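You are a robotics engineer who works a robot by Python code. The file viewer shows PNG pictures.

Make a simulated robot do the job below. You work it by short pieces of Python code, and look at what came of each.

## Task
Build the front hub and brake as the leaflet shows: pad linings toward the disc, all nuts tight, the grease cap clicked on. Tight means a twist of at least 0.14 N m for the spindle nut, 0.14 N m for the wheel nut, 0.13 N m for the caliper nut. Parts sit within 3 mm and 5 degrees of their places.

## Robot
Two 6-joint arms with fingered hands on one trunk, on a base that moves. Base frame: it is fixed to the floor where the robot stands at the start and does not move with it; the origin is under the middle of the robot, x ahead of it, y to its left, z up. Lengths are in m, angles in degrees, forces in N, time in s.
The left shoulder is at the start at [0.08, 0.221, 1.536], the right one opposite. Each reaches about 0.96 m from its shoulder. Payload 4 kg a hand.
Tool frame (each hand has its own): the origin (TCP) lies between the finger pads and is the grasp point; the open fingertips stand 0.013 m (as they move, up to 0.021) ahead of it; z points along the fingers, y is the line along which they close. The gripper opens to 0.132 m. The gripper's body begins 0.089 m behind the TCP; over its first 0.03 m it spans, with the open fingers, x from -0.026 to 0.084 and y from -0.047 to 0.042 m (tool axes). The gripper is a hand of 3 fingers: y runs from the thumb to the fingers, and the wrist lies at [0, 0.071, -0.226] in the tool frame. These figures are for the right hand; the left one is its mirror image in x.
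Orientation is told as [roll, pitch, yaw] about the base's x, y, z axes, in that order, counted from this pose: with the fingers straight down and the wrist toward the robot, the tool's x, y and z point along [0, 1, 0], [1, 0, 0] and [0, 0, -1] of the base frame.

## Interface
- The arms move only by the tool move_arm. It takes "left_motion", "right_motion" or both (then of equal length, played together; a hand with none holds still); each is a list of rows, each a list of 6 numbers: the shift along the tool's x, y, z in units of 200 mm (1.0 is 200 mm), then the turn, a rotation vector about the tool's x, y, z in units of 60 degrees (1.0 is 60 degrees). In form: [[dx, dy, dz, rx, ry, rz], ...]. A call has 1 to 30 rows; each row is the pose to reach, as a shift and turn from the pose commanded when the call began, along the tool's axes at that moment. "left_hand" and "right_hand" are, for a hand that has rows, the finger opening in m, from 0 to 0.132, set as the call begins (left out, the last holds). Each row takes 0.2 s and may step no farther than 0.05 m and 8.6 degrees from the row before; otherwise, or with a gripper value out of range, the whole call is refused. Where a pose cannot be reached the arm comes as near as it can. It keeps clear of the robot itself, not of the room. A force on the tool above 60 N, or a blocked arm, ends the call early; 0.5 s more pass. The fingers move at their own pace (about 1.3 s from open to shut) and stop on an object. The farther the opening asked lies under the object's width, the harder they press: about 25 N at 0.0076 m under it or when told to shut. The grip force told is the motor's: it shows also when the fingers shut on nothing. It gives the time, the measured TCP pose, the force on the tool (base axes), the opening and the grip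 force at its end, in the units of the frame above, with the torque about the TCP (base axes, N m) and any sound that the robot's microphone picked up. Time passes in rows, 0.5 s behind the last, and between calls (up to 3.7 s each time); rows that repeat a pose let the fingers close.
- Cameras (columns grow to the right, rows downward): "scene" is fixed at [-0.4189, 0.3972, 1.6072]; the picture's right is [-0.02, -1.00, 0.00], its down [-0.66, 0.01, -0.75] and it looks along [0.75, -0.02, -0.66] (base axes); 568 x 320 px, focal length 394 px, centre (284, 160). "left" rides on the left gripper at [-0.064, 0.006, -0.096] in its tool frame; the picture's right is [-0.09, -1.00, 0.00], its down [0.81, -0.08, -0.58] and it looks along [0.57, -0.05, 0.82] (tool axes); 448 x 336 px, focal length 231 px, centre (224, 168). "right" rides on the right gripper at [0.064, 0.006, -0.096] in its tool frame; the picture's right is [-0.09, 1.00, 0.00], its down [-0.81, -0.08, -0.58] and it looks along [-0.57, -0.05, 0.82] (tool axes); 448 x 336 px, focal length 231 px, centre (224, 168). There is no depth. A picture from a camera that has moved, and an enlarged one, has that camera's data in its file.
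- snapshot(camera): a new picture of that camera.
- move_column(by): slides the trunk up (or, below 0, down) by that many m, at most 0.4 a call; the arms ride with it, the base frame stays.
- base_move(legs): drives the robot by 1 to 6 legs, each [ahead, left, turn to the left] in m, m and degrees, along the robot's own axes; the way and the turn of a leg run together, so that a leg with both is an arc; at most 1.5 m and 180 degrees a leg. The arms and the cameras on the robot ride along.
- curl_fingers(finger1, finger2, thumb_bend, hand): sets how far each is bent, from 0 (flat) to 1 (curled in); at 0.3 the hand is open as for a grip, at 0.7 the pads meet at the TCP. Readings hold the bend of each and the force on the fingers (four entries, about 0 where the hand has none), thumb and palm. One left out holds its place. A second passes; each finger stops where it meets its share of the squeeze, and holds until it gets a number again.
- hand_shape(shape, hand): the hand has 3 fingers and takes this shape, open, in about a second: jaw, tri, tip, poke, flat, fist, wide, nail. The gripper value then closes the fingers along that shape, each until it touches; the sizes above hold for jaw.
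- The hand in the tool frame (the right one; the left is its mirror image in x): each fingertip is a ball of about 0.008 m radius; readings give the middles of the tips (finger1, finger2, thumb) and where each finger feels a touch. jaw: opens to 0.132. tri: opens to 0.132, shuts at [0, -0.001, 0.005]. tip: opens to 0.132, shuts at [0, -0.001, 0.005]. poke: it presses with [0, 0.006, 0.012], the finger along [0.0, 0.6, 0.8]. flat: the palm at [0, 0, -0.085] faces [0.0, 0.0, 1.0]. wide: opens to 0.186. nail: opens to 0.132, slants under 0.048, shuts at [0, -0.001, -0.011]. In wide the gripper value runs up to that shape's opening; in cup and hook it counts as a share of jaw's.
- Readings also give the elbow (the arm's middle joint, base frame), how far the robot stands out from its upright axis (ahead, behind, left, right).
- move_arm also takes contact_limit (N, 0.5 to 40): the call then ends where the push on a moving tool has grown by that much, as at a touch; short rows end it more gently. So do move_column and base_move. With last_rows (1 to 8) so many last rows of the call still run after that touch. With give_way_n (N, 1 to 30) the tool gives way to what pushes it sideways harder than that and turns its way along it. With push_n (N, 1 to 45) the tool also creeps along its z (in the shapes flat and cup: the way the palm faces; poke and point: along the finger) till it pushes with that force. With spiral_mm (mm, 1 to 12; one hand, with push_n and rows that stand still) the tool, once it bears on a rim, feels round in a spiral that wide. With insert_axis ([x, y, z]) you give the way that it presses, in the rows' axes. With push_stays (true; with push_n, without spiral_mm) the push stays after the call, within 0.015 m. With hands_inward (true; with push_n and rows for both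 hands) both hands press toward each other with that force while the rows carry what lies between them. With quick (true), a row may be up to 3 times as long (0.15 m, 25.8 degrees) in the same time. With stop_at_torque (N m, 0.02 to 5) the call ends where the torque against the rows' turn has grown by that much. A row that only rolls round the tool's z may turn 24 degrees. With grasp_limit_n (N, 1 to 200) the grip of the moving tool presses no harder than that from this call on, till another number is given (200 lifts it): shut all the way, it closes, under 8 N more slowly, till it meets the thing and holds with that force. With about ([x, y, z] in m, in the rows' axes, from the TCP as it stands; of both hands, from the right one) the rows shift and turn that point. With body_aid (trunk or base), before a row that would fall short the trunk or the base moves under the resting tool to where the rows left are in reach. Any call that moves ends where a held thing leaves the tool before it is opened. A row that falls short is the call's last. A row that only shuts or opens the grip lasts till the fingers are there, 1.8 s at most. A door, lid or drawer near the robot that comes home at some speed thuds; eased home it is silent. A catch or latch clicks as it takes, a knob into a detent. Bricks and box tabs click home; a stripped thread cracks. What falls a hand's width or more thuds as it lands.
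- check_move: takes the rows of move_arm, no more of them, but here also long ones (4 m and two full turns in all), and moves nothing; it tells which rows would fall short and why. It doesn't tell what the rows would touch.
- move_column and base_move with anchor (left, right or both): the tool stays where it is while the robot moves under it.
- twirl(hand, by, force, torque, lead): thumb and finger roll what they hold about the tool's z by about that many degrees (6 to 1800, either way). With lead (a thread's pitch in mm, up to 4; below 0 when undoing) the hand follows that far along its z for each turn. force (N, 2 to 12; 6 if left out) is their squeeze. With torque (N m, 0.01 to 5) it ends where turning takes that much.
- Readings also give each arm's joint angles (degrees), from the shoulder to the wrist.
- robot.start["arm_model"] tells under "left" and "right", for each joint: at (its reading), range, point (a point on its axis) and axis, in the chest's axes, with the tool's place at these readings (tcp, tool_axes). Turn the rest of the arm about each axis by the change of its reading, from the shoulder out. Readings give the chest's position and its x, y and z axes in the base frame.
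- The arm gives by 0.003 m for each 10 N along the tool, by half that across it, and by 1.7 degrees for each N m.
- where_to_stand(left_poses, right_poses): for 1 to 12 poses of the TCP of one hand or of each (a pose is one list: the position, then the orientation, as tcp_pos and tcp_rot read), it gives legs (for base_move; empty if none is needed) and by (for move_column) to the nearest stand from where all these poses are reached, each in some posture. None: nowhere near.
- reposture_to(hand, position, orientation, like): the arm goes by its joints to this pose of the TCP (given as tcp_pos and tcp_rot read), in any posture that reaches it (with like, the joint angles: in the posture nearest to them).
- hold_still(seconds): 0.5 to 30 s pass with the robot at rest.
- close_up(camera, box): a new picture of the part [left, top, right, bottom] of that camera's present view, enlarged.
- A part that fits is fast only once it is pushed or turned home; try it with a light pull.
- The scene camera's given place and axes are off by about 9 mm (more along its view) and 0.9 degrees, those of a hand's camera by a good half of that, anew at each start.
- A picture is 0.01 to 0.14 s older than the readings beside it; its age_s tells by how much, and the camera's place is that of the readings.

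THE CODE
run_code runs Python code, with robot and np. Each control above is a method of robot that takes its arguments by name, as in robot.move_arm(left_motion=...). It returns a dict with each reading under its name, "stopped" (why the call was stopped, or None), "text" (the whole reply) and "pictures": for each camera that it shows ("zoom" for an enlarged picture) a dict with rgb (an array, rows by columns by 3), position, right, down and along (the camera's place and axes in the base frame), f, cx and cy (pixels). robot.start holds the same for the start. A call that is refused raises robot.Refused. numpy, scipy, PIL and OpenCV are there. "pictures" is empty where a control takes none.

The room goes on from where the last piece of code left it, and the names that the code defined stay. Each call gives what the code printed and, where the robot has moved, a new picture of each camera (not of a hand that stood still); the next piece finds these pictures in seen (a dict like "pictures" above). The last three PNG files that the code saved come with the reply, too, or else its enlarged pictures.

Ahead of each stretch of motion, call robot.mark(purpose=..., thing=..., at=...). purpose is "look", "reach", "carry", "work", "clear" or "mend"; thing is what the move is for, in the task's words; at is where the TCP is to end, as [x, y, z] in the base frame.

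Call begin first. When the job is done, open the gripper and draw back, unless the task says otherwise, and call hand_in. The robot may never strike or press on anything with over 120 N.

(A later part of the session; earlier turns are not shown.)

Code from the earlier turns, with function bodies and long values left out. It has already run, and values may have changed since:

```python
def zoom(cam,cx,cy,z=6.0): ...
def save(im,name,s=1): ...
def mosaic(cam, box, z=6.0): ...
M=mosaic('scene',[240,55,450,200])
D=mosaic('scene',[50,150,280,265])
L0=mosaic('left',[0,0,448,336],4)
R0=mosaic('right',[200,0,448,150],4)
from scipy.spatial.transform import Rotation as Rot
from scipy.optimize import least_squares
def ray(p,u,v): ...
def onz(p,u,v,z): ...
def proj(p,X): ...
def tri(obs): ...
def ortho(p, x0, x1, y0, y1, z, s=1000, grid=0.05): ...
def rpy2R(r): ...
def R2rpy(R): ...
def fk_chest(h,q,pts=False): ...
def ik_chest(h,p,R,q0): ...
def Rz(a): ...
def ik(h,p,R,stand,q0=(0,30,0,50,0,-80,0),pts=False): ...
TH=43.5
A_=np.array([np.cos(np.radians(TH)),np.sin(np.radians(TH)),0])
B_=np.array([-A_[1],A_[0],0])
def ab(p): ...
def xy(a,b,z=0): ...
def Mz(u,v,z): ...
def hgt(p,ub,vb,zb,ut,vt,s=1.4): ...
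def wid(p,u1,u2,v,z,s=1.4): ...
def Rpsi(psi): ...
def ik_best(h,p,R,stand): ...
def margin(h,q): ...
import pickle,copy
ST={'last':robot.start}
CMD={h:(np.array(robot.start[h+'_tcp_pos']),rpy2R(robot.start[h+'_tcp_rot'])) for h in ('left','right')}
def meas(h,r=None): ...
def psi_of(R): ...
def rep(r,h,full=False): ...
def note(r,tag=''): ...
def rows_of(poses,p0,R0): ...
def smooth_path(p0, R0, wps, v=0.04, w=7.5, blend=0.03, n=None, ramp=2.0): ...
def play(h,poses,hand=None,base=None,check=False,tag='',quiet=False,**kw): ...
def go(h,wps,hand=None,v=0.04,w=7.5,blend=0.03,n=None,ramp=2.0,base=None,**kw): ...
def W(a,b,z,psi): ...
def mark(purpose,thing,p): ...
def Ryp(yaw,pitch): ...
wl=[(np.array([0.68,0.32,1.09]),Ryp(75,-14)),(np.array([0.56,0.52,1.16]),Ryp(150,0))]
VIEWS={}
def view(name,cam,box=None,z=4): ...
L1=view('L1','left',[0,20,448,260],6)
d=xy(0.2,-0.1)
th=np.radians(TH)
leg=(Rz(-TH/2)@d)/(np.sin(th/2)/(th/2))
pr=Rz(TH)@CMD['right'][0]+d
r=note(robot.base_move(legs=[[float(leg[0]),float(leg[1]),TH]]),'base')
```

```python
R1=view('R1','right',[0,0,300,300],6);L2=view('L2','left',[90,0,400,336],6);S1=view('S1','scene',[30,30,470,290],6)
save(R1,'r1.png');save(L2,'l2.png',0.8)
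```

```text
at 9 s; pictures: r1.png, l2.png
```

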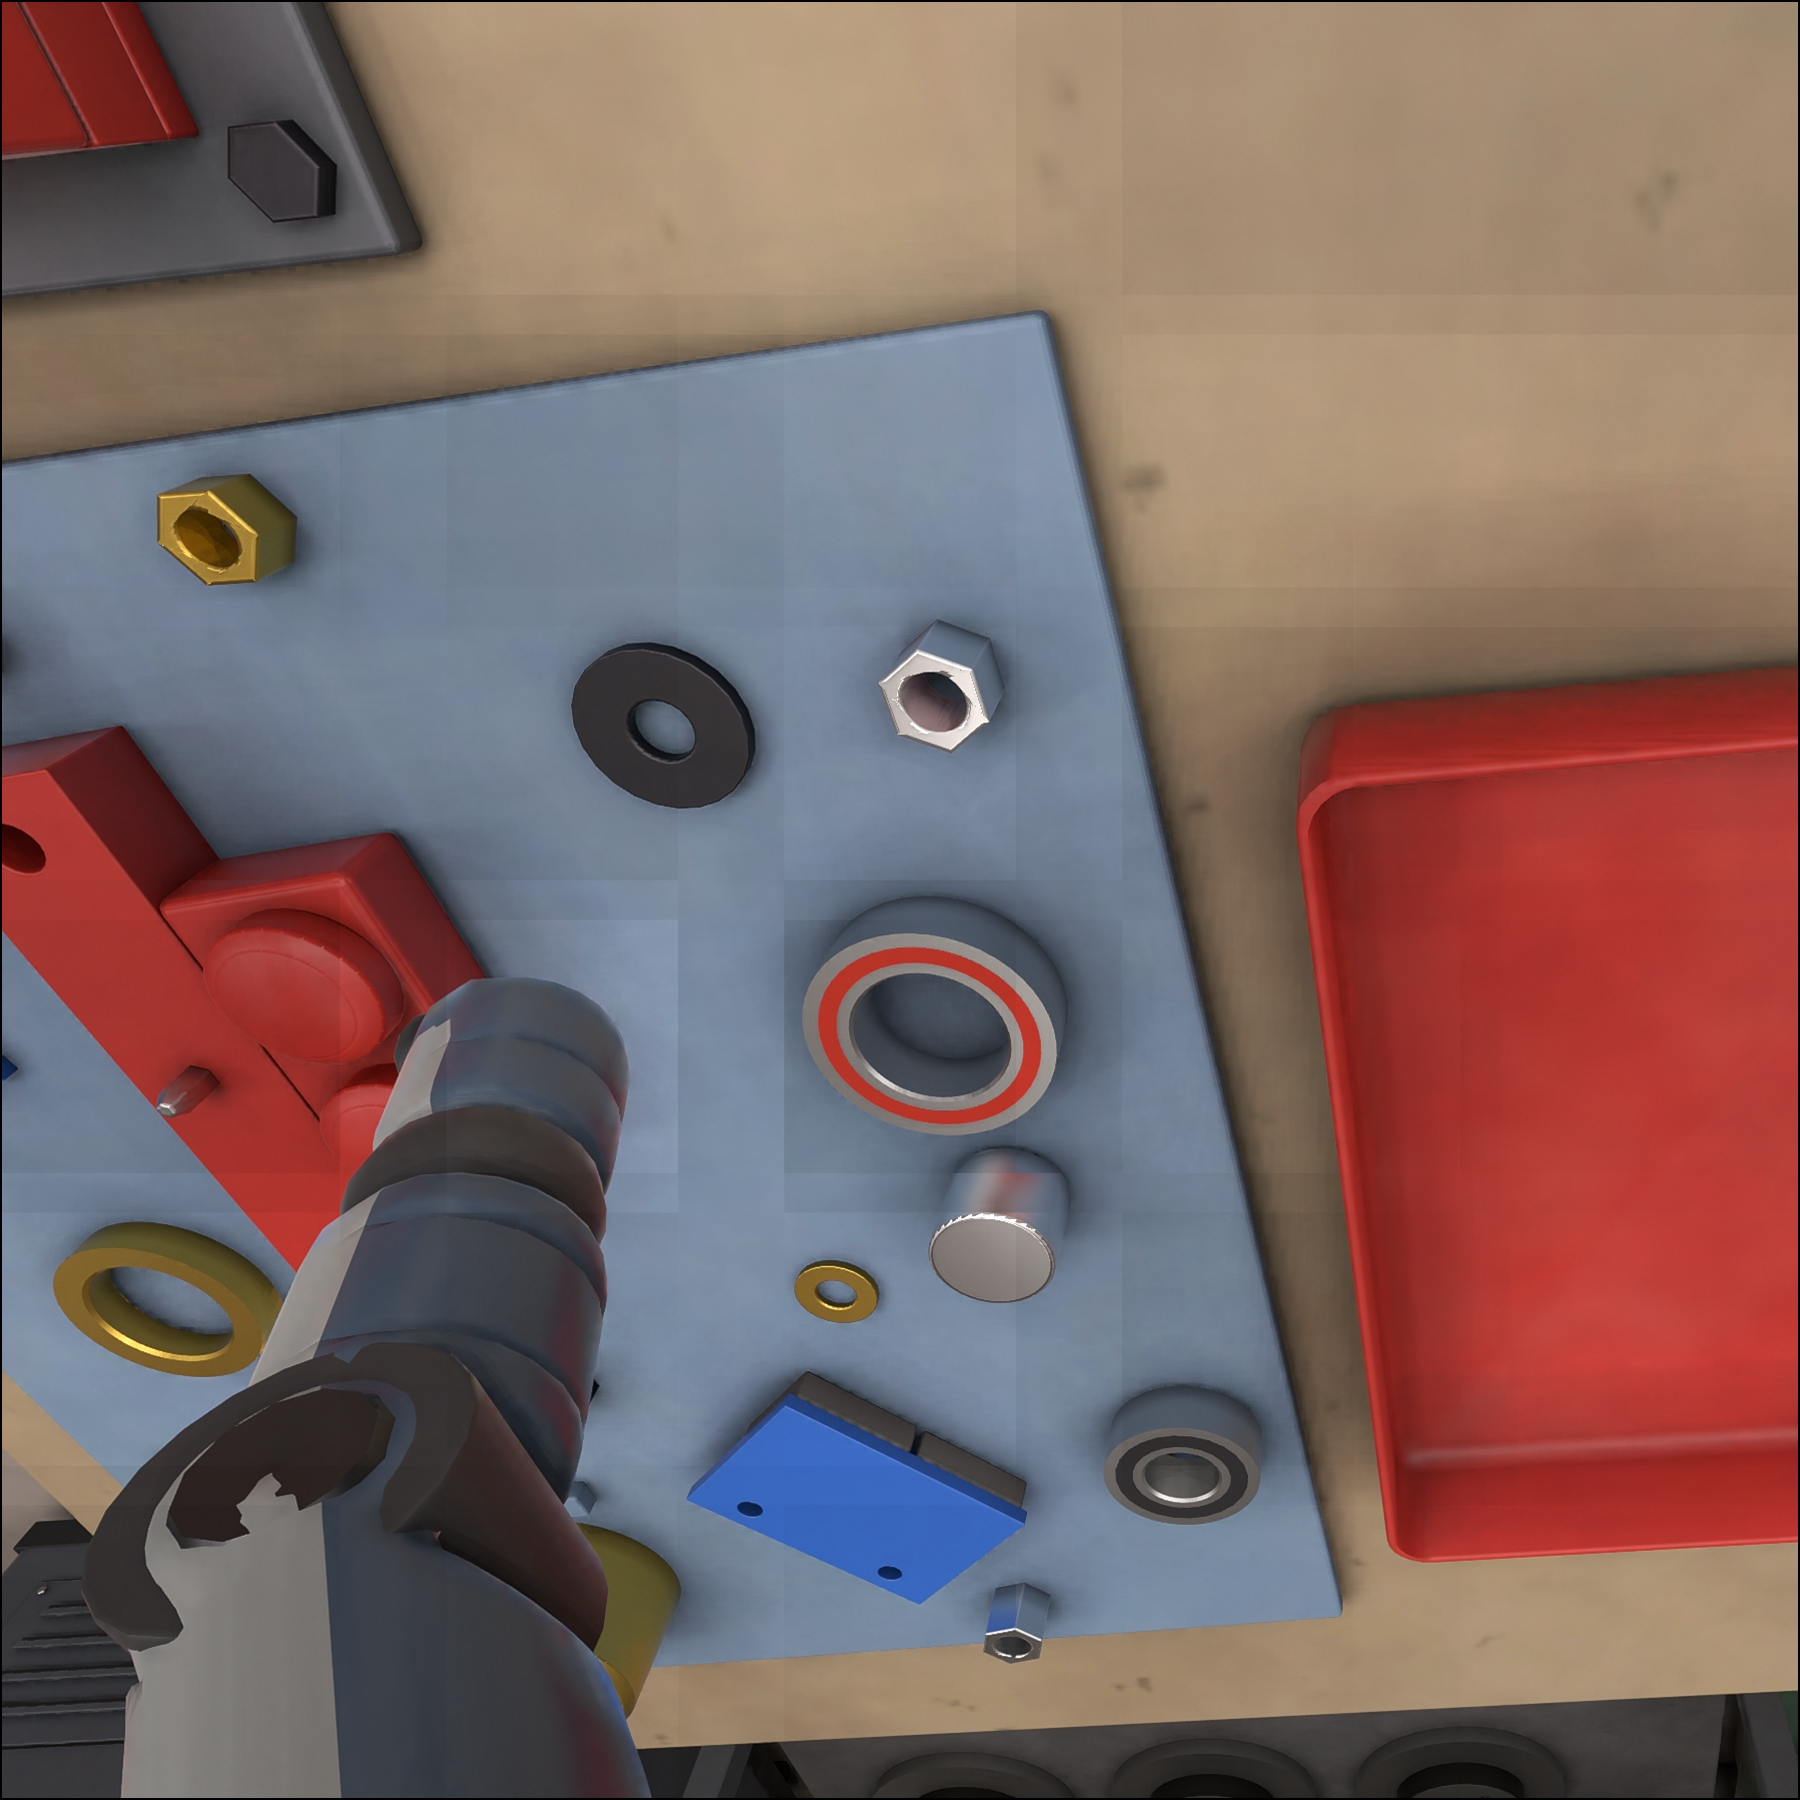

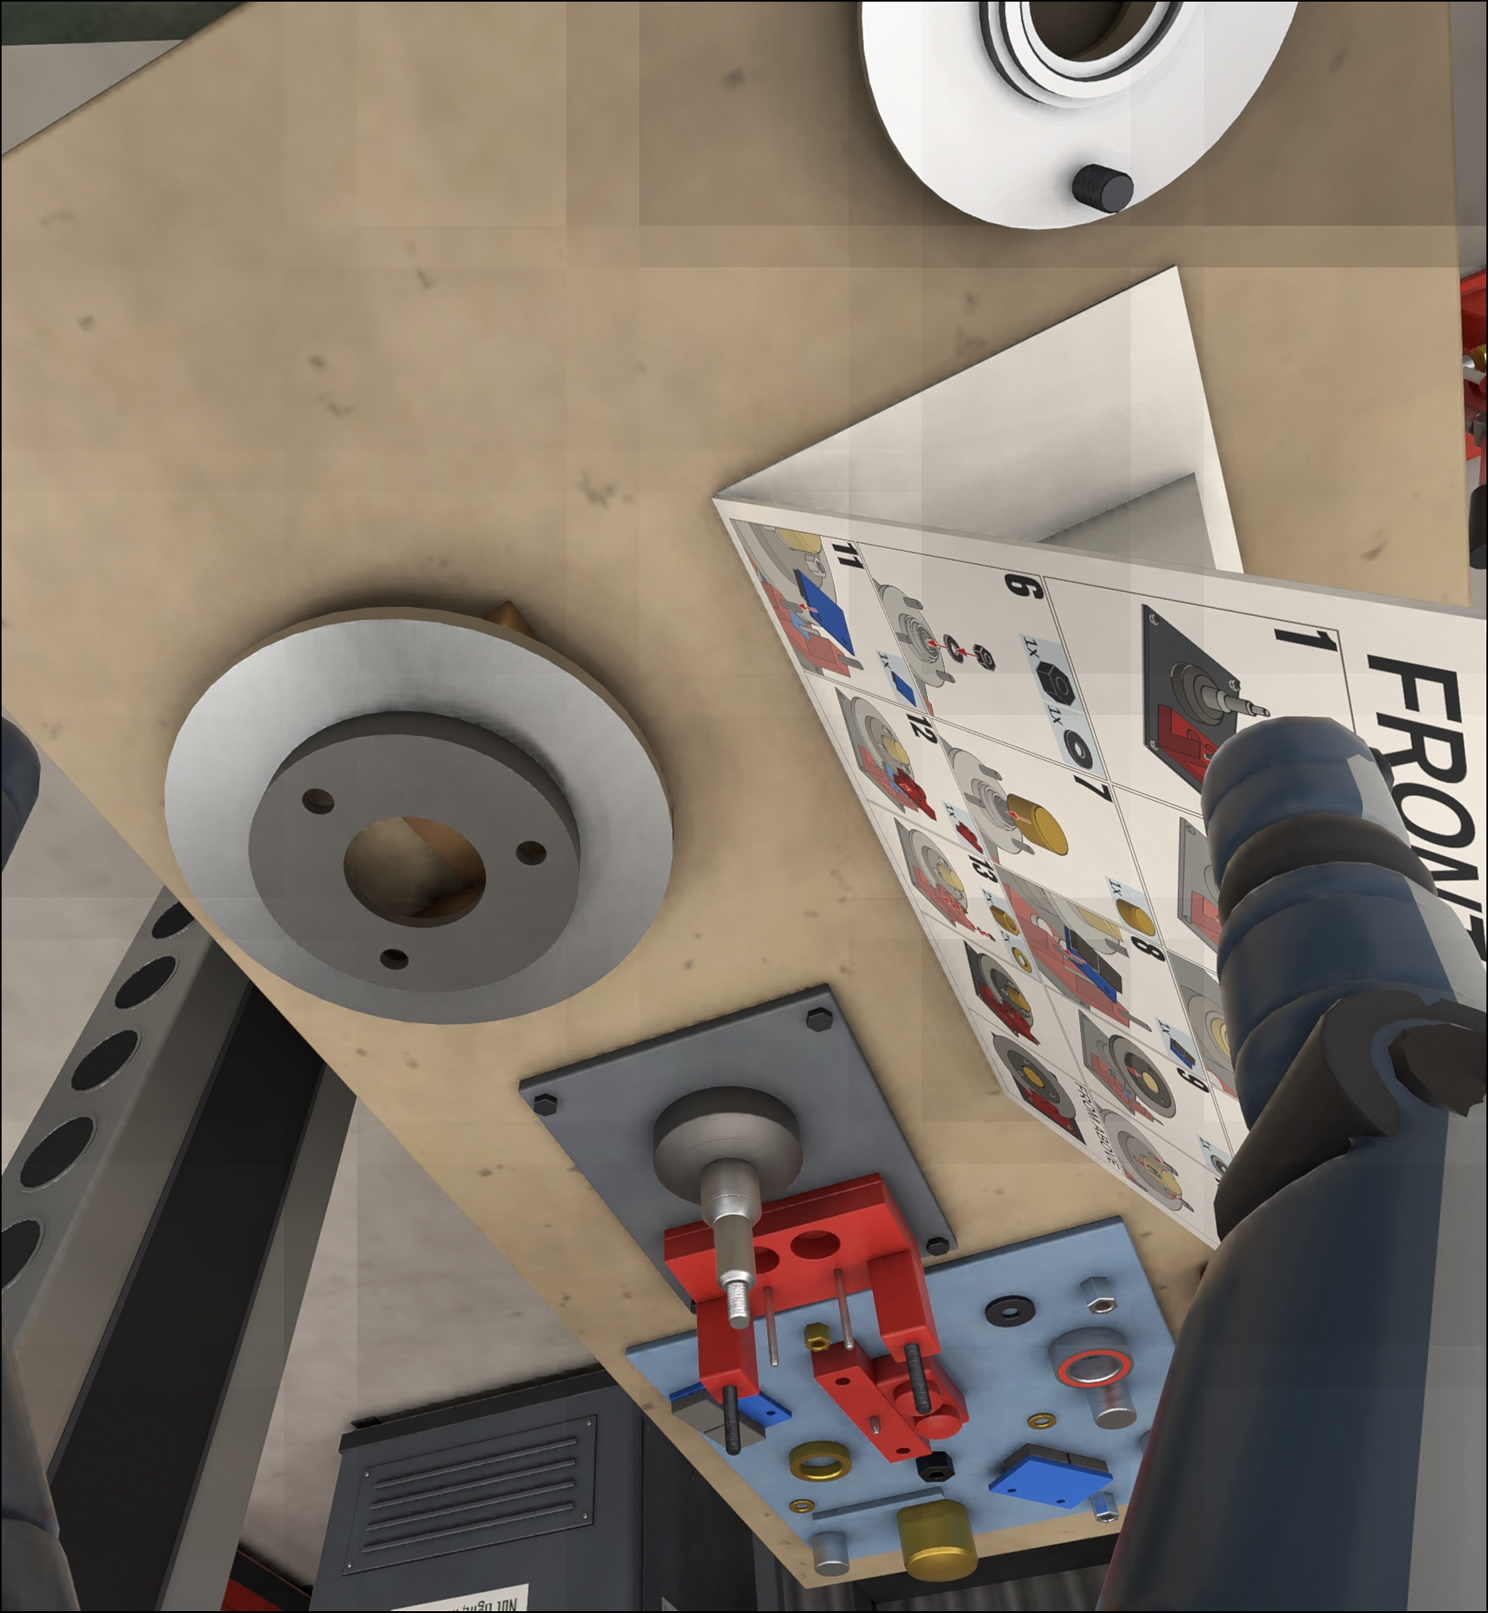

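```python
def camR(p):
    R=np.array([p['right'],p['down'],p['along']]).T;U,_,V=np.linalg.svd(R);return U@V
for n,v in VIEWS.items():
    if v['cam']!='scene':
        p,R=v['tcp'];print(n,R.T@(v['position']-p),Rot.from_matrix(R.T@camR(v)).as_rotvec(degrees=True).round(2))
OBS={}  # (view,point)->(x,y,sigma)
def addobs(vn,pic,d,sc=1,off=(0,0),sig=1.5):
    for k,(u,v) in d.items():
        OBS[(vn,k)]=(((u+off[0])/sc-pic['cx'])/pic['f'],((v+off[1])/sc-pic['cy'])/pic['f'],sig/sc/pic['f'])
addobs('S1',M,dict(bw=(667,455),rb=(713,321),p1=(805,255),gn1=(709,550),gw1=(947,320),wn1=(550,375),calh1=(926,545),calh2=(1090,416),pin1=(605,532),pin2=(707,589),sp=(405,608),stud1=(562,389),stud2=(813,525),bore1=(549,685),bore2=(631,735),boltA=(90,852),boltB=(430,1097),boltD=(882,775),padB1=(1129,213),padB2=(1140,271),padA1=(1157,604),padA2=(1110,670),bb=(899,163),wn3=(1129,155),ring=(1272,488),p2=(1576,358),gn2=(872,610),wn2=(1024,692),gw2=(1468,473),bn=(1166,360),cap=(1372,245)),1.4,sig=2)
addobs('S1',D,dict(dh1=(1149,309),dh2=(1374,401),dh3=(1121,516),hs2=(373,119),hs1=(119,131),hs3=(177,279)),1.2,sig=2)
addobs('L0',L0,dict(bw=(1149,418),rb=(906,277),p1=(771,90),gn1=(1449,467),wn1=(984,536),calh1=(1700,90),pin1=(1736,888)),sig=2)
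addobs('L1',L1,dict(bw=(1209,451),rb=(1481,441),p1=(1635,513),gn1=(998,563),gw1=(1531,626),wn1=(1343,304),calh1=(1022,752),pin1=(794,639),pin2=(722,748),sp=(392,660),stud1=(920,636),stud2=(721,908),bore1=(678,534),bore2=(626,624),boltA=(280,159),boltB=(138,591),boltC=(930,416),padB1=(1737,757),padB2=(1603,789),padA1=(1010,884),padA2=(903,874),gn2=(927,717),wn2=(823,852)),off=(900,250),sig=2)
addobs('L1',L1,dict(dh1=(417,427),dh2=(510,725),dh3=(187,569)),sig=2)
addobs('L2',L2,dict(bw=(1010,1311),rb=(1092,1366),p1=(1115,1417),gn1=(818,1343),gw1=(1042,1420),wn1=(1102,1305),calh1=(843,1381),calh2=(903,1450),pin1=(849,1347),pin2=(774,1364),sp=(739,1322),stud1=(924,1407),stud2=(733,1449),bore1=(815,1244),boltA=(819,1020),boltB=(545,1106),boltC=(938,1247),padB1=(1061,1501),padB2=(1012,1490),padA1=(771,1413),wn3=(1106,1516),ring=(821,1468),p2=(830,1565),dh1=(531,853),dh2=(394,959),dh3=(318,801),hs2=(1118,191),gw2=(803,1506),bn=(936,1473),cap=(941,1563)),0.8,sig=1.5)
addobs('R1',R1,dict(bw=(661,729),rb=(930,1035),p1=(992,1258),gn1=(208,538),gw1=(836,1292),wn1=(934,701),boltC=(273,171),padB1=(890,1573),padB2=(750,1509),bb=(1182,1476),wn3=(1013,1646),ring=(158,1313)),sig=2.5)
addobs('R0',R0,dict(p2=(590,62)),sig=4)
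CAL={c:np.zeros(6) for c in ('scene','left','right')};VN={};PTS={}
PRE={'L0','L1','R0'}
def campose(v,cal=None,vn=None):
    cal=CAL[v['cam']] if cal is None else cal
    R=camR(v);p=np.array(v['position'])+R@cal[:3];R=R@Rot.from_rotvec(cal[3:]).as_matrix()
    if vn is not None:
        c=v['tcp'][0];Q=Rot.from_rotvec(vn[3:]).as_matrix();p=c+Q@(p-c)+vn[:3];R=Q@R
    return p,R
def cv_(v,usevn=True):
    p,R=campose(v,None,VN.get(v.get('name')) if usevn else None);d=dict(v);d.update(position=p,right=R[:,0],down=R[:,1],along=R[:,2]);return d
EXTRA=[]
def BA(verbose=True,sp=0.0005,sr=0.12):
    from collections import Counter
    cnt=Counter(k for v,k in OBS);names=[k for k in cnt if cnt[k]>1]
    vs=sorted({v for v,k in OBS if VIEWS[v]['cam']!='scene'});cams=list(CAL)
    for k in names:
        if k not in PTS:
            ob=[]
            for (v,kk),o in OBS.items():
                if kk==k: d=cv_(VIEWS[v]);ob.append((d,o[0]*d['f']+d['cx'],o[1]*d['f']+d['cy']))
            PTS[k]=tri(ob)[0]
    x0=np.r_[np.concatenate([CAL[c] for c in cams]),np.concatenate([VN.get(v,np.zeros(6)) for v in vs]),np.concatenate([PTS[k] for k in names])]
    byv={}
    for (v,k),o in OBS.items():
        if k in names: byv.setdefault(v,[]).append((names.index(k),)+o)
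    byv={v:np.array(a) for v,a in byv.items()}
    n1=18;n2=18+6*len(vs)
    def res(x,split=False):
        P=x[n2:].reshape(-1,3);out=[];det={}
        for v,a in byv.items():
            V=VIEWS[v];ci=cams.index(V['cam'])
            p,R=campose(V,x[6*ci:6*ci+6],x[n1+6*vs.index(v):n1+6*vs.index(v)+6] if v in vs else None)
            X=(P[a[:,0].astype(int)]-p)@R;e=(X[:,:2]/X[:,2:]-a[:,1:3])/a[:,3:]
            det[v]=(e,a,X[:,2]);nr=np.linalg.norm(e,axis=1,keepdims=True);out.append((e*np.sqrt(np.where(nr>2,(4*nr-4)/np.maximum(nr,1e-9)**2,1))).ravel())
        if split: return det
        for i,c in enumerate(cams):
            s=(0.009,0.9) if c=='scene' else (0.004,0.5)
            out.append(x[6*i:6*i+6]/np.r_[[s[0]]*3,[np.radians(s[1])]*3])
        out.append((x[n1:n2].reshape(-1,6)/np.r_[[sp]*3,[np.radians(sr)]*3]).ravel())
        Pd={k:P[i] for i,k in enumerate(names)}
        for fn in EXTRA: out.append(np.atleast_1d(fn(Pd,{c:x[6*i:6*i+6] for i,c in enumerate(cams)})))
        return np.concatenate(out)
    s=least_squares(res,x0,x_scale=0.001,method='lm');x=s.x
    cov=np.linalg.inv(s.jac.T@s.jac);sd=np.sqrt(np.diag(cov))
    for i,c in enumerate(cams): CAL[c]=x[6*i:6*i+6]
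    for i,v in enumerate(vs): VN[v]=x[n1+6*i:n1+6*i+6]
    for i,k in enumerate(names): PTS[k]=x[n2+3*i:n2+3*i+3]
    u=np.r_[[1000]*3,[57.3]*3]
    print('chi2',round(2*s.cost,1),'dof',len(s.fun)-len(x))
    for i,c in enumerate(cams): print(c,(CAL[c]*u).round(2),'+-',(sd[6*i:6*i+6]*u).round(2))
    if verbose:
        for v,(e,a,z) in res(x,True).items():
            nr=np.linalg.norm(e,axis=1)
            print(v,'n',len(e),'rms',np.sqrt((nr**2).mean()).round(2),'vn',(VN[v]*u).round(2) if v in VN else '',[(names[int(a[i,0])],nr[i].round(1)) for i in np.where(nr>3)[0]])
    return {k:sd[n2+3*i:n2+3*i+3] for i,k in enumerate(names)}
sd=BA()
for k in PTS: print(k,ab(PTS[k]),(sd[k]*1000).round(1))
```

```text
L0 [-0.0636  0.007  -0.0972] [-26.44  29.11 -91.86]
R0 [ 0.0633  0.0059 -0.0965] [-26.64 -29.17  92.17]
L1 [-0.063   0.0058 -0.0959] [-26.36  29.12 -92.11]
R1 [ 0.0655  0.0071 -0.0952] [-26.61 -29.28  91.97]
L2 [-0.0648  0.0063 -0.0953] [-26.26  29.1  -92.1 ]
chi2 279.2 dof 115
scene [  1.75   2.45 -10.38  -0.67  -0.18  -0.24] +- [3.26 3.84 2.88 0.15 0.15 0.15]
left [ 2.58 -1.27 -1.38 -0.16 -0.07  0.09] +- [1.38 2.08 2.09 0.13 0.16 0.14]
right [ 3.85 -4.63 -3.09 -0.03 -0.12  0.26] +- [1.75 1.61 2.59 0.21 0.27 0.2 ]
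S1 n 34 rms 0.54 vn  []
L0 n 7 rms 0.57 vn [-0.04 -0.06 -0.02 -0.02 -0.    0.02] []
L1 n 26 rms 0.41 vn [ 0.12  0.04 -0.01  0.01 -0.01  0.04] []
L2 n 30 rms 11.34 vn [-0.06 -0.14  0.01 -0.04 -0.   -0.08] [('gn1', np.float64(62.1))]
R1 n 12 rms 0.42 vn [ 0.08  0.13  0.03 -0.   -0.02 -0.03] []
R0 n 1 rms 0.34 vn [-0.08  0.04 -0.04  0.    0.02  0.01] []
bw [ 0.7086 -0.331   0.8085] [1.2 0.9 3.1]
rb [ 0.7493 -0.407   0.8213] [1.5 1.  3.1]
p1 [ 0.7501 -0.47    0.8307] [1.7 1.1 3.1]
gn1 [ 0.6429 -0.2821  0.8171] [1.1 0.8 3.1]
gw1 [ 0.6921 -0.502   0.8074] [1.7 1.4 3.2]
wn1 [ 0.7723 -0.3252  0.8221] [1.3 0.9 3.1]
calh1 [ 0.5755 -0.3362  0.8277] [1.1 1.  3.1]
calh2 [ 0.5846 -0.4586  0.8277] [2.2 1.6 3.3]
pin1 [ 0.6209 -0.1912  0.8841] [0.9 0.8 2.9]
pin2 [ 0.5707 -0.1915  0.8839] [1.  1.  3.1]
sp [ 0.5964 -0.0601  0.9305] [0.9 0.8 3. ]
stud1 [ 0.6574 -0.2036  0.9238] [1.  0.9 3. ]
stud2 [ 0.535  -0.203   0.9244] [1. 1. 3.]
bore1 [ 0.617  -0.1589  0.8307] [1.  0.9 3.2]
bore2 [ 0.5749 -0.1587  0.8308] [1.1 1.  3.2]
boltA [0.6845 0.0142 0.8102] [1.  0.8 3.2]
boltB [0.5081 0.0149 0.8109] [1.  1.  3.2]
padB1 [ 0.6776 -0.6167  0.8213] [2.1 1.8 3.2]
padB2 [ 0.6443 -0.5793  0.8212] [1.9 1.7 3.2]
padA1 [ 0.4987 -0.3904  0.8111] [1.5 1.4 3.2]
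padA2 [ 0.4862 -0.3418  0.8109] [1.5 1.3 3.3]
bb [ 0.7803 -0.5753  0.8217] [2.3 1.7 3.3]
wn3 [ 0.7082 -0.6595  0.8227] [2.3 1.9 3.3]
ring [ 0.5079 -0.4827  0.8172] [1.6 1.5 3.2]
p2 [ 0.4612 -0.6392  0.8307] [2.1 1.6 3.4]
gn2 [ 0.5708 -0.2975  0.8177] [1.3 1.2 3.2]
wn2 [ 0.4935 -0.2935  0.8225] [1.3 1.2 3.2]
gw2 [ 0.4627 -0.5647  0.8077] [2.5 2.  3.5]
bn [ 0.5938 -0.5285  0.8193] [2.5 1.8 3.4]
cap [ 0.5625 -0.6321  0.8465] [2.7 2.  3.4]
dh1 [0.6115 0.2178 0.853 ] [0.9 1.  3.2]
dh2 [0.5188 0.188  0.8534] [1.  1.1 3.3]
dh3 [0.5392 0.2831 0.8529] [1.  1.2 3.3]
hs2 [0.9091 0.375  0.8528] [1.6 1.1 4. ]
boltC [ 0.6841 -0.2268  0.8119] [1.  0.9 3.1]
at 9 s; pictures: none, as the robot has not moved
```

```python
OBS[('L2','gn2')]=OBS.pop(('L2','gn1'))
sd=BA()
def stand_now():
    r=ST['last'];c=np.array(r['chest position']);hd=np.degrees(np.arctan2(r['chest axes'][0][1],r['chest axes'][0][0]))
    c=c-Rz(hd)@[0.0062,0,0];return (c[0],c[1],hd,c[2])
def trace(h,poses,stand=None,step=2,q0=None):
    q=q0 if q0 is not None else ST['last'][h+'_joint angles'];stand=stand or stand_now()
    for i,(p,R) in enumerate(poses):
        q,e=ik(h,p,R,stand,q)
        if i%step==0 or i==len(poses)-1 or e>0.5: print(i+1,ab(p),'psi %.0f'%psi_of(R),q.round(0),'m %.0f'%margin(h,q),'ERR %.1f'%e if e>0.5 else '')
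    return q
wr=[W(0.77,-0.40,0.97,45),W(0.62,-0.47,0.95,80),W(0.508,-0.483,0.88,97)]
go('right',wr,check=True);trace('right',smooth_path(*CMD['right'],wr))
```

```text
chi2 34.7 dof 115
scene [  1.8    2.29 -10.57  -0.67  -0.18  -0.23] +- [3.26 3.84 2.88 0.15 0.15 0.15]
left [ 2.66 -1.17 -1.53 -0.17 -0.09  0.09] +- [1.38 2.08 2.09 0.13 0.16 0.14]
right [ 3.67 -4.81 -3.01 -0.06 -0.13  0.27] +- [1.75 1.61 2.59 0.21 0.27 0.2 ]
S1 n 34 rms 0.54 vn  []
L0 n 7 rms 0.56 vn [-0.03 -0.06 -0.03 -0.02 -0.    0.02] []
L1 n 26 rms 0.41 vn [ 0.11  0.03  0.02  0.01 -0.01  0.04] []
L2 n 30 rms 0.54 vn [-0.06 -0.13  0.   -0.04  0.   -0.08] []
R1 n 12 rms 0.43 vn [ 0.08  0.11  0.03 -0.01 -0.02 -0.03] []
R0 n 1 rms 0.36 vn [-0.07  0.06 -0.04  0.01  0.02  0.01] []
16 rows: right hand would fall short: row 2, 3, 4, 5, 6, 7, 8, 9, 10, 11, 12, 13, 14, 15, 16 (row 2: joint 5 at its end (1 is at the shoulder); short by 0.018 m and 6.0 degrees; another posture of the arm reaches the last pose; with body_aid the robot looks for a place from which the rows are in reach)
right fingertips at the last pose, as now bent (base frame): [[0.635, 0.035, 0.875], [0.65, 0.053, 0.875], [0.758, -0.051, 0.877]]
1 [ 0.8494 -0.2996  0.9856] psi 2 [  -2.   53.    0.   21.   -0. -114.   -0.] m 1 
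2 [ 0.8391 -0.3127  0.9836] psi 7 [  -1.   52.    0.   22.   -4. -115.   -7.] m 0 ERR 5.8
3 [ 0.8253 -0.3301  0.9809] psi 15 [  -1.   51.    0.   22.  -10. -115.  -15.] m 0 ERR 14.1
4 [ 0.8115 -0.3476  0.9782] psi 22 [   0.   48.    0.   26.  -16. -115.  -25.] m 0 ERR 22.1
5 [ 0.7977 -0.365   0.9754] psi 30 [   1.   42.    0.   36.  -22. -115.  -36.] m 0 ERR 28.4
6 [ 0.7839 -0.3824  0.9727] psi 37 [   3.   29.    0.   59.  -28. -115.  -49.] m 0 ERR 24.1
7 [ 0.7663 -0.3994  0.9697] psi 45 [   4.   24.    0.   68.  -33. -115.  -58.] m 0 ERR 13.0
9 [ 0.706  -0.4299  0.9615] psi 60 [   6.   12.    0.   85.  -39. -111.  -76.] m 4 
11 [ 0.6418 -0.4597  0.9528] psi 75 [  11.    1.    0.   98.  -41. -100.  -93.] m 15 
13 [ 0.5754 -0.4752  0.9221] psi 87 [  16.  -11.    0.  105.  -39.  -85. -103.] m 30 
15 [ 0.5164 -0.482   0.8853] psi 96 [  22.  -20.    0.  106.  -37.  -69. -110.] m 41 
16 [ 0.508 -0.483  0.88 ] psi 97 [  24.  -21.    0.  106.  -37.  -67. -111.] m 41
at 9 s; pictures: scene
```

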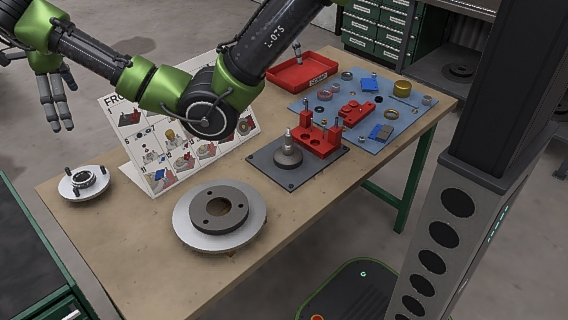

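```python
def Wt(a,b,z,psi,fa=0,fb=0):
    Q=Rot.from_rotvec(np.radians(-fa*B_+fb*A_)).as_matrix();return (xy(a,b,z),Q@Rpsi(psi))
wr=[Wt(0.80,-0.37,0.94,35,16),Wt(0.70,-0.43,0.93,65,12),Wt(0.60,-0.47,0.91,85,3),W(0.508,-0.483,0.86,97)]
PP=smooth_path(*CMD['right'],wr)
play('right',PP,check=True);trace('right',PP)
```

```text
17 rows: right hand would fall short: row 2, 3, 4, 5, 6, 7, 8, 9, 10, 11, 12, 13, 14, 15, 16, 17 (row 2: joint 5 at its end (1 is at the shoulder); short by 0.016 m and 6.0 degrees; another posture of the arm reaches the last pose; with body_aid the robot looks for a place from which the rows are in reach)
right fingertips at the last pose, as now bent (base frame): [[0.635, 0.035, 0.855], [0.65, 0.053, 0.855], [0.758, -0.051, 0.857]]
1 [ 0.8503 -0.2988  0.9841] psi 2 [  -2.   51.    0.   24.    0. -115.    0.] m 0 
2 [ 0.8428 -0.3096  0.9774] psi 7 [  -2.   48.    0.   29.   -4. -115.   -5.] m 0 ERR 6.8
3 [ 0.8326 -0.3239  0.9686] psi 13 [  -1.   41.    0.   39.  -10. -115.  -13.] m 0 ERR 12.8
4 [ 0.8225 -0.3382  0.9597] psi 20 [  -1.   32.    0.   55.  -15. -115.  -21.] m 0 ERR 8.9
5 [ 0.8124 -0.3525  0.9509] psi 27 [  -0.   27.    0.   64.  -19. -114.  -29.] m 1 
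7 [ 0.7811 -0.3813  0.9381] psi 42 [   2.   17.    0.   75.  -27. -107.  -44.] m 8 
9 [ 0.7325 -0.4105  0.9332] psi 56 [   5.    9.    0.   86.  -33. -102.  -61.] m 13 
11 [ 0.6776 -0.4389  0.9255] psi 70 [  8.   0.   0.  94. -37. -94. -77.] m 21 
13 [ 0.6104 -0.4651  0.9111] psi 83 [ 14.  -8.   0. 100. -39. -85. -94.] m 30 
15 [ 0.5422 -0.4782  0.8786] psi 93 [  20.  -17.    0.  102.  -38.  -72. -104.] m 43 
17 [ 0.508 -0.483  0.86 ] psi 97 [  24.  -21.    0.  102.  -38.  -64. -109.] m 45
at 9 s; pictures: scene
```

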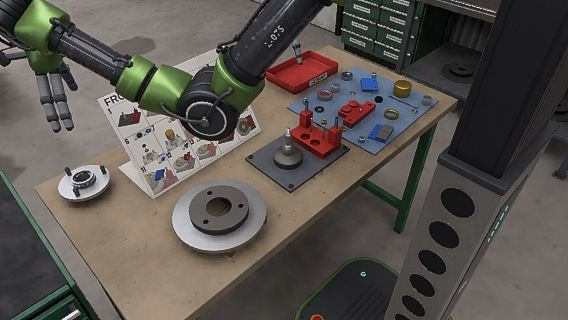

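```python
wr1=[Wt(0.848,-0.315,0.97,8,14),Wt(0.79,-0.38,0.945,40,20),Wt(0.68,-0.44,0.93,68,14)]
PP=smooth_path(*CMD['right'],wr1)
r=play('right',PP,check=True)
if 'every row' in r['text']:
    mark('reach','spacer ring',xy(0.508,-0.483,0.82))
    r=play('right',PP,hand=0.075);rep(r,'right',True)
    R2=view('R2','right',None,5);save(R2,'r2.png',0.8)
else: trace('right',PP)
```

```text
13 rows: right hand would fall short: row 2, 3, 4, 5, 6, 7, 8, 9, 10, 11, 12, 13 (row 2: joint 5 at its end (1 is at the shoulder); short by 0.009 m and 6.0 degrees; another posture of the arm reaches the last pose; with body_aid the robot looks for a place from which the rows are in reach)
right fingertips at the last pose, as now bent (base frame): [[0.757, 0.211, 0.93], [0.779, 0.22, 0.935], [0.824, 0.078, 0.92]]
1 [ 0.8523 -0.2974  0.9845] psi 1 [  -2.   51.    0.   25.    1. -115.    1.] m 0 
2 [ 0.8508 -0.3038  0.9793] psi 3 [  -2.   45.    0.   34.   -2. -115.   -2.] m 0 ERR 7.0
3 [ 0.8477 -0.3129  0.9724] psi 7 [  -1.   36.    0.   51.   -5. -115.   -6.] m 0 ERR 6.4
4 [ 0.8393 -0.3247  0.9663] psi 13 [  -1.   31.    0.   60.   -9. -115.  -13.] m 0 ERR 1.2
5 [ 0.8268 -0.3387  0.9609] psi 20 [  -0.   27.    0.   65.  -14. -114.  -20.] m 1 
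7 [ 0.8017 -0.3669  0.9501] psi 35 [   1.   19.    0.   75.  -23. -109.  -35.] m 6 
9 [ 0.7612 -0.3957  0.9411] psi 49 [   3.   11.    0.   84.  -29. -103.  -51.] m 12 
11 [ 0.7071 -0.4252  0.9337] psi 62 [  7.   3.   0.  93. -35. -96. -67.] m 19 
13 [ 0.68 -0.44  0.93] psi 69 [  9.  -1.   0.  96. -37. -92. -74.] m 23
at 9 s; pictures: scene
```

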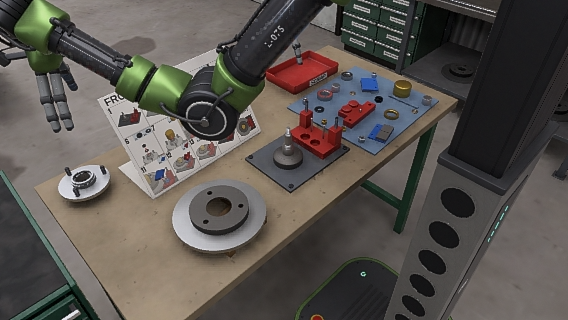

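```python
def fkw(h,q,stand=None):
    x,y,hd,z=stand or stand_now();Rc=Rz(hd);c=np.array([x,y,z])+Rc@[0.0062,0,0];p,R=fk_chest(h,q);return Rc@p+c,Rc@R
def jway(h,target,q1=None,n=12,start=None,q0=None):
    p0,R0=start or CMD[h];st=stand_now()
    q0=np.array(q0 if q0 is not None else ST['last'][h+'_joint angles'],float)
    q1,e=ik(h,*target,st,q1) if q1 is not None else ik_best(h,*target,st)
    assert e<0.5,(e,q1)
    pa,Ra=fkw(h,q0);dp=p0-pa;dr=Rot.from_matrix(R0@Ra.T).as_rotvec();out=[]
    for f in np.linspace(0,1,n+1)[1:]:
        p,R=fkw(h,q0+(q1-q0)*f);out.append((p+dp*(1-f),Rot.from_rotvec(dr*(1-f)).as_matrix()@R))
    out[-1]=target
    return out
wr1=jway('right',Wt(0.66,-0.45,0.93,72,12))
PP=smooth_path(*CMD['right'],wr1)
r=play('right',PP,check=True);trace('right',PP)
if 'every row' in r['text']:
    mark('reach','spacer ring',xy(0.508,-0.483,0.82))
    r=play('right',PP,hand=0.075);rep(r,'right',True)
    R2=view('R2','right',None,5);save(R2,'r2.png',0.8)
```

```text
13 rows: every row is in reach
right fingertips at the last pose, as now bent (base frame): [[0.745, 0.187, 0.928], [0.766, 0.197, 0.933], [0.82, 0.058, 0.922]]
1 [ 0.8532 -0.2988  0.9809] psi 1 [  -2.   54.    0.   18.    0. -112.    0.] m 3 
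3 [ 0.8504 -0.3234  0.9476] psi 12 [   0.   43.    0.   35.   -6. -110.  -13.] m 5 
5 [ 0.8319 -0.352   0.9212] psi 25 [   3.   32.    0.   50.  -13. -106.  -28.] m 9 
7 [ 0.7976 -0.3804  0.9075] psi 39 [   5.   22.    0.   64.  -20. -102.  -43.] m 13 
9 [ 0.7498 -0.4085  0.9067] psi 53 [  7.  11.   0.  78. -27. -97. -58.] m 18 
11 [ 0.6916 -0.4363  0.9192] psi 66 [  9.   1.   0.  92. -34. -92. -73.] m 23 
13 [ 0.66 -0.45  0.93] psi 72 [ 10.  -4.   0.  99. -37. -90. -80.] m 25 
t=13.1 right ab [ 0.6569 -0.449   0.9304] psi 72.4 tilt [11.86 -0.06] F [-0.9  0.2 -0.4] T [0.021 0.008 0.01 ] open 0.0755 grip 0.1 stop: None
   >> right joints allow a turn about the tool's z of: [40.0, -80.0]
t=13.1 right ab [ 0.6569 -0.449   0.9304] psi 72.4 tilt [11.86 -0.06] F [-0.9  0.2 -0.4] T [0.021 0.008 0.01 ] open 0.0755 grip 0.1 stop: None
   tips [[0.0127, 0.0464, 0.0056], [-0.0119, 0.0467, 0.0041], [-0.0002, -0.0456, 0.0031]] ff [0.0, 0.0, 0.0, 0.0, 0.0, 0.0] q [10.2, -4.1, 0.0, 100.0, -37.3, -90.4, -80.2] bend [0.47, 0.47, 0.47]
   >> right joints allow a turn about the tool's z of: [40.0, -80.0]
at 13 s; pictures: scene, right, r2.png
```

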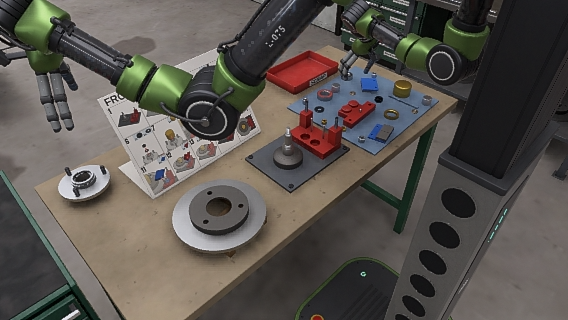

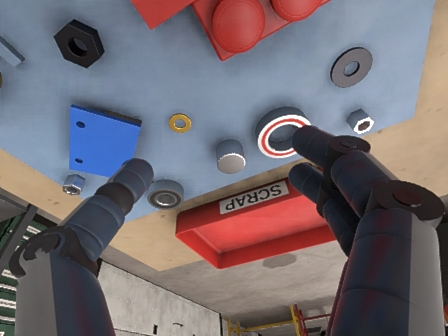

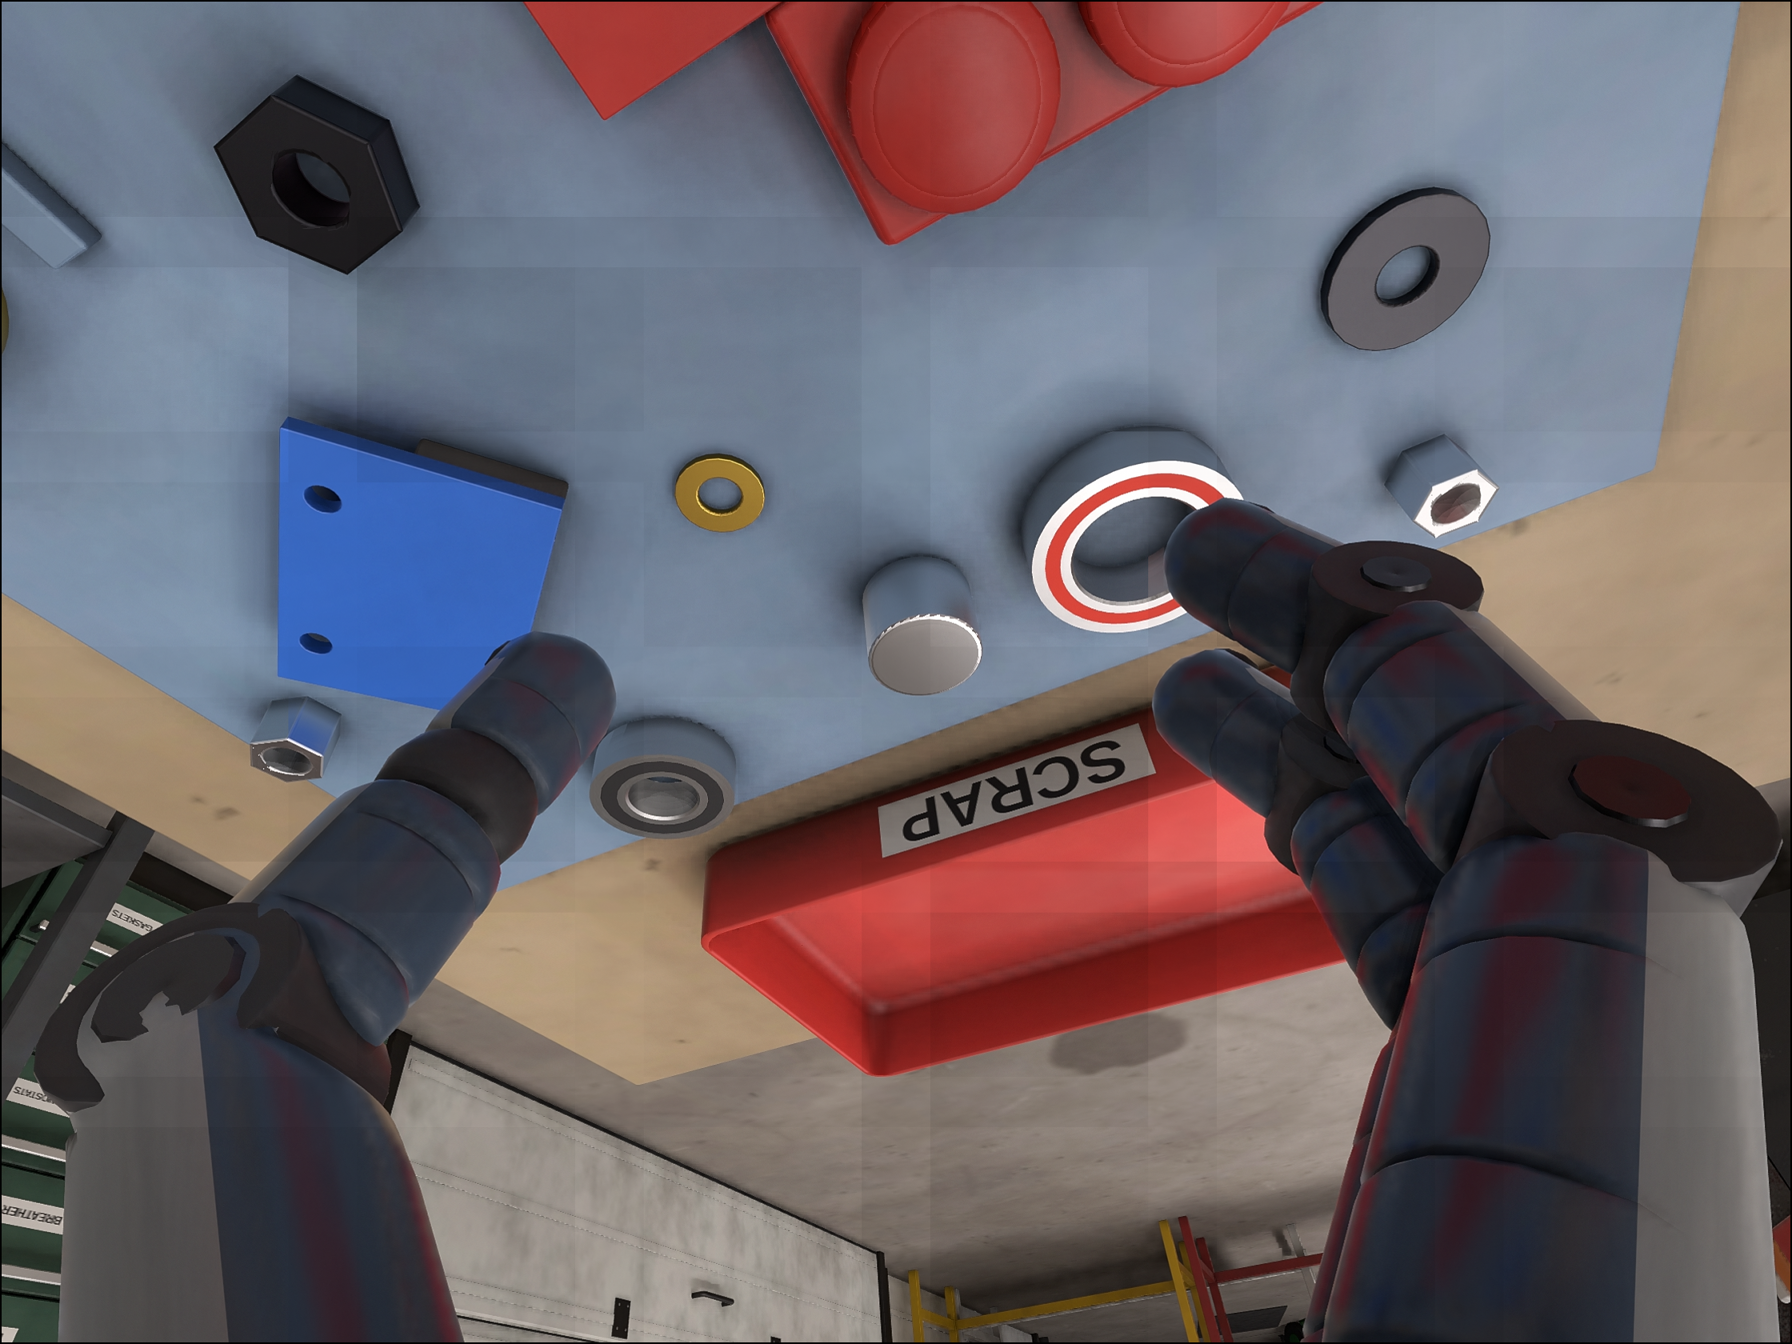

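```python
addobs('R2',R2,dict(bn=(301,187),bw=(1405,270),gw1=(720,494),p1=(925,655),wn1=(1456,503),bb=(661,796),wn3=(287,760),padB1=(316,643),padB2=(322,499),rb=(1140,551)),0.8,sig=2.5)
OBS.pop(('R2','bn'));OBS.pop(('R2','rb'))
CMD['right']=meas('right')
r=go('right',[W(0.55,-0.478,0.90,92),W(0.508,-0.483,0.865,97)]);rep(r,'right',True)
R3=view('R3','right',None,5);save(R3,'r3.png',0.8)
```

```text
t=15.0 right ab [ 0.5092 -0.4839  0.8637] psi 96.8 tilt [0.1  0.01] F [-0.4  0.1  0.4] T [ 0.008 -0.035  0.03 ] open 0.0755 grip 0.2 stop: None
   >> right joints allow a turn about the tool's z of: [80.0, -30.0]
t=15.0 right ab [ 0.5092 -0.4839  0.8637] psi 96.8 tilt [0.1  0.01] F [-0.4  0.1  0.4] T [ 0.008 -0.035  0.03 ] open 0.0755 grip 0.2 stop: None
   tips [[0.0127, 0.0464, 0.0056], [-0.0119, 0.0467, 0.0041], [-0.0002, -0.0456, 0.0031]] ff [0.0, 0.1, 0.0, 0.1, 0.0, 0.0] q [23.3, -20.7, 0.0, 103.4, -37.6, -65.2, -109.3] bend [0.47, 0.47, 0.47]
   >> right joints allow a turn about the tool's z of: [80.0, -30.0]
at 15 s; pictures: scene, right, r3.png
```

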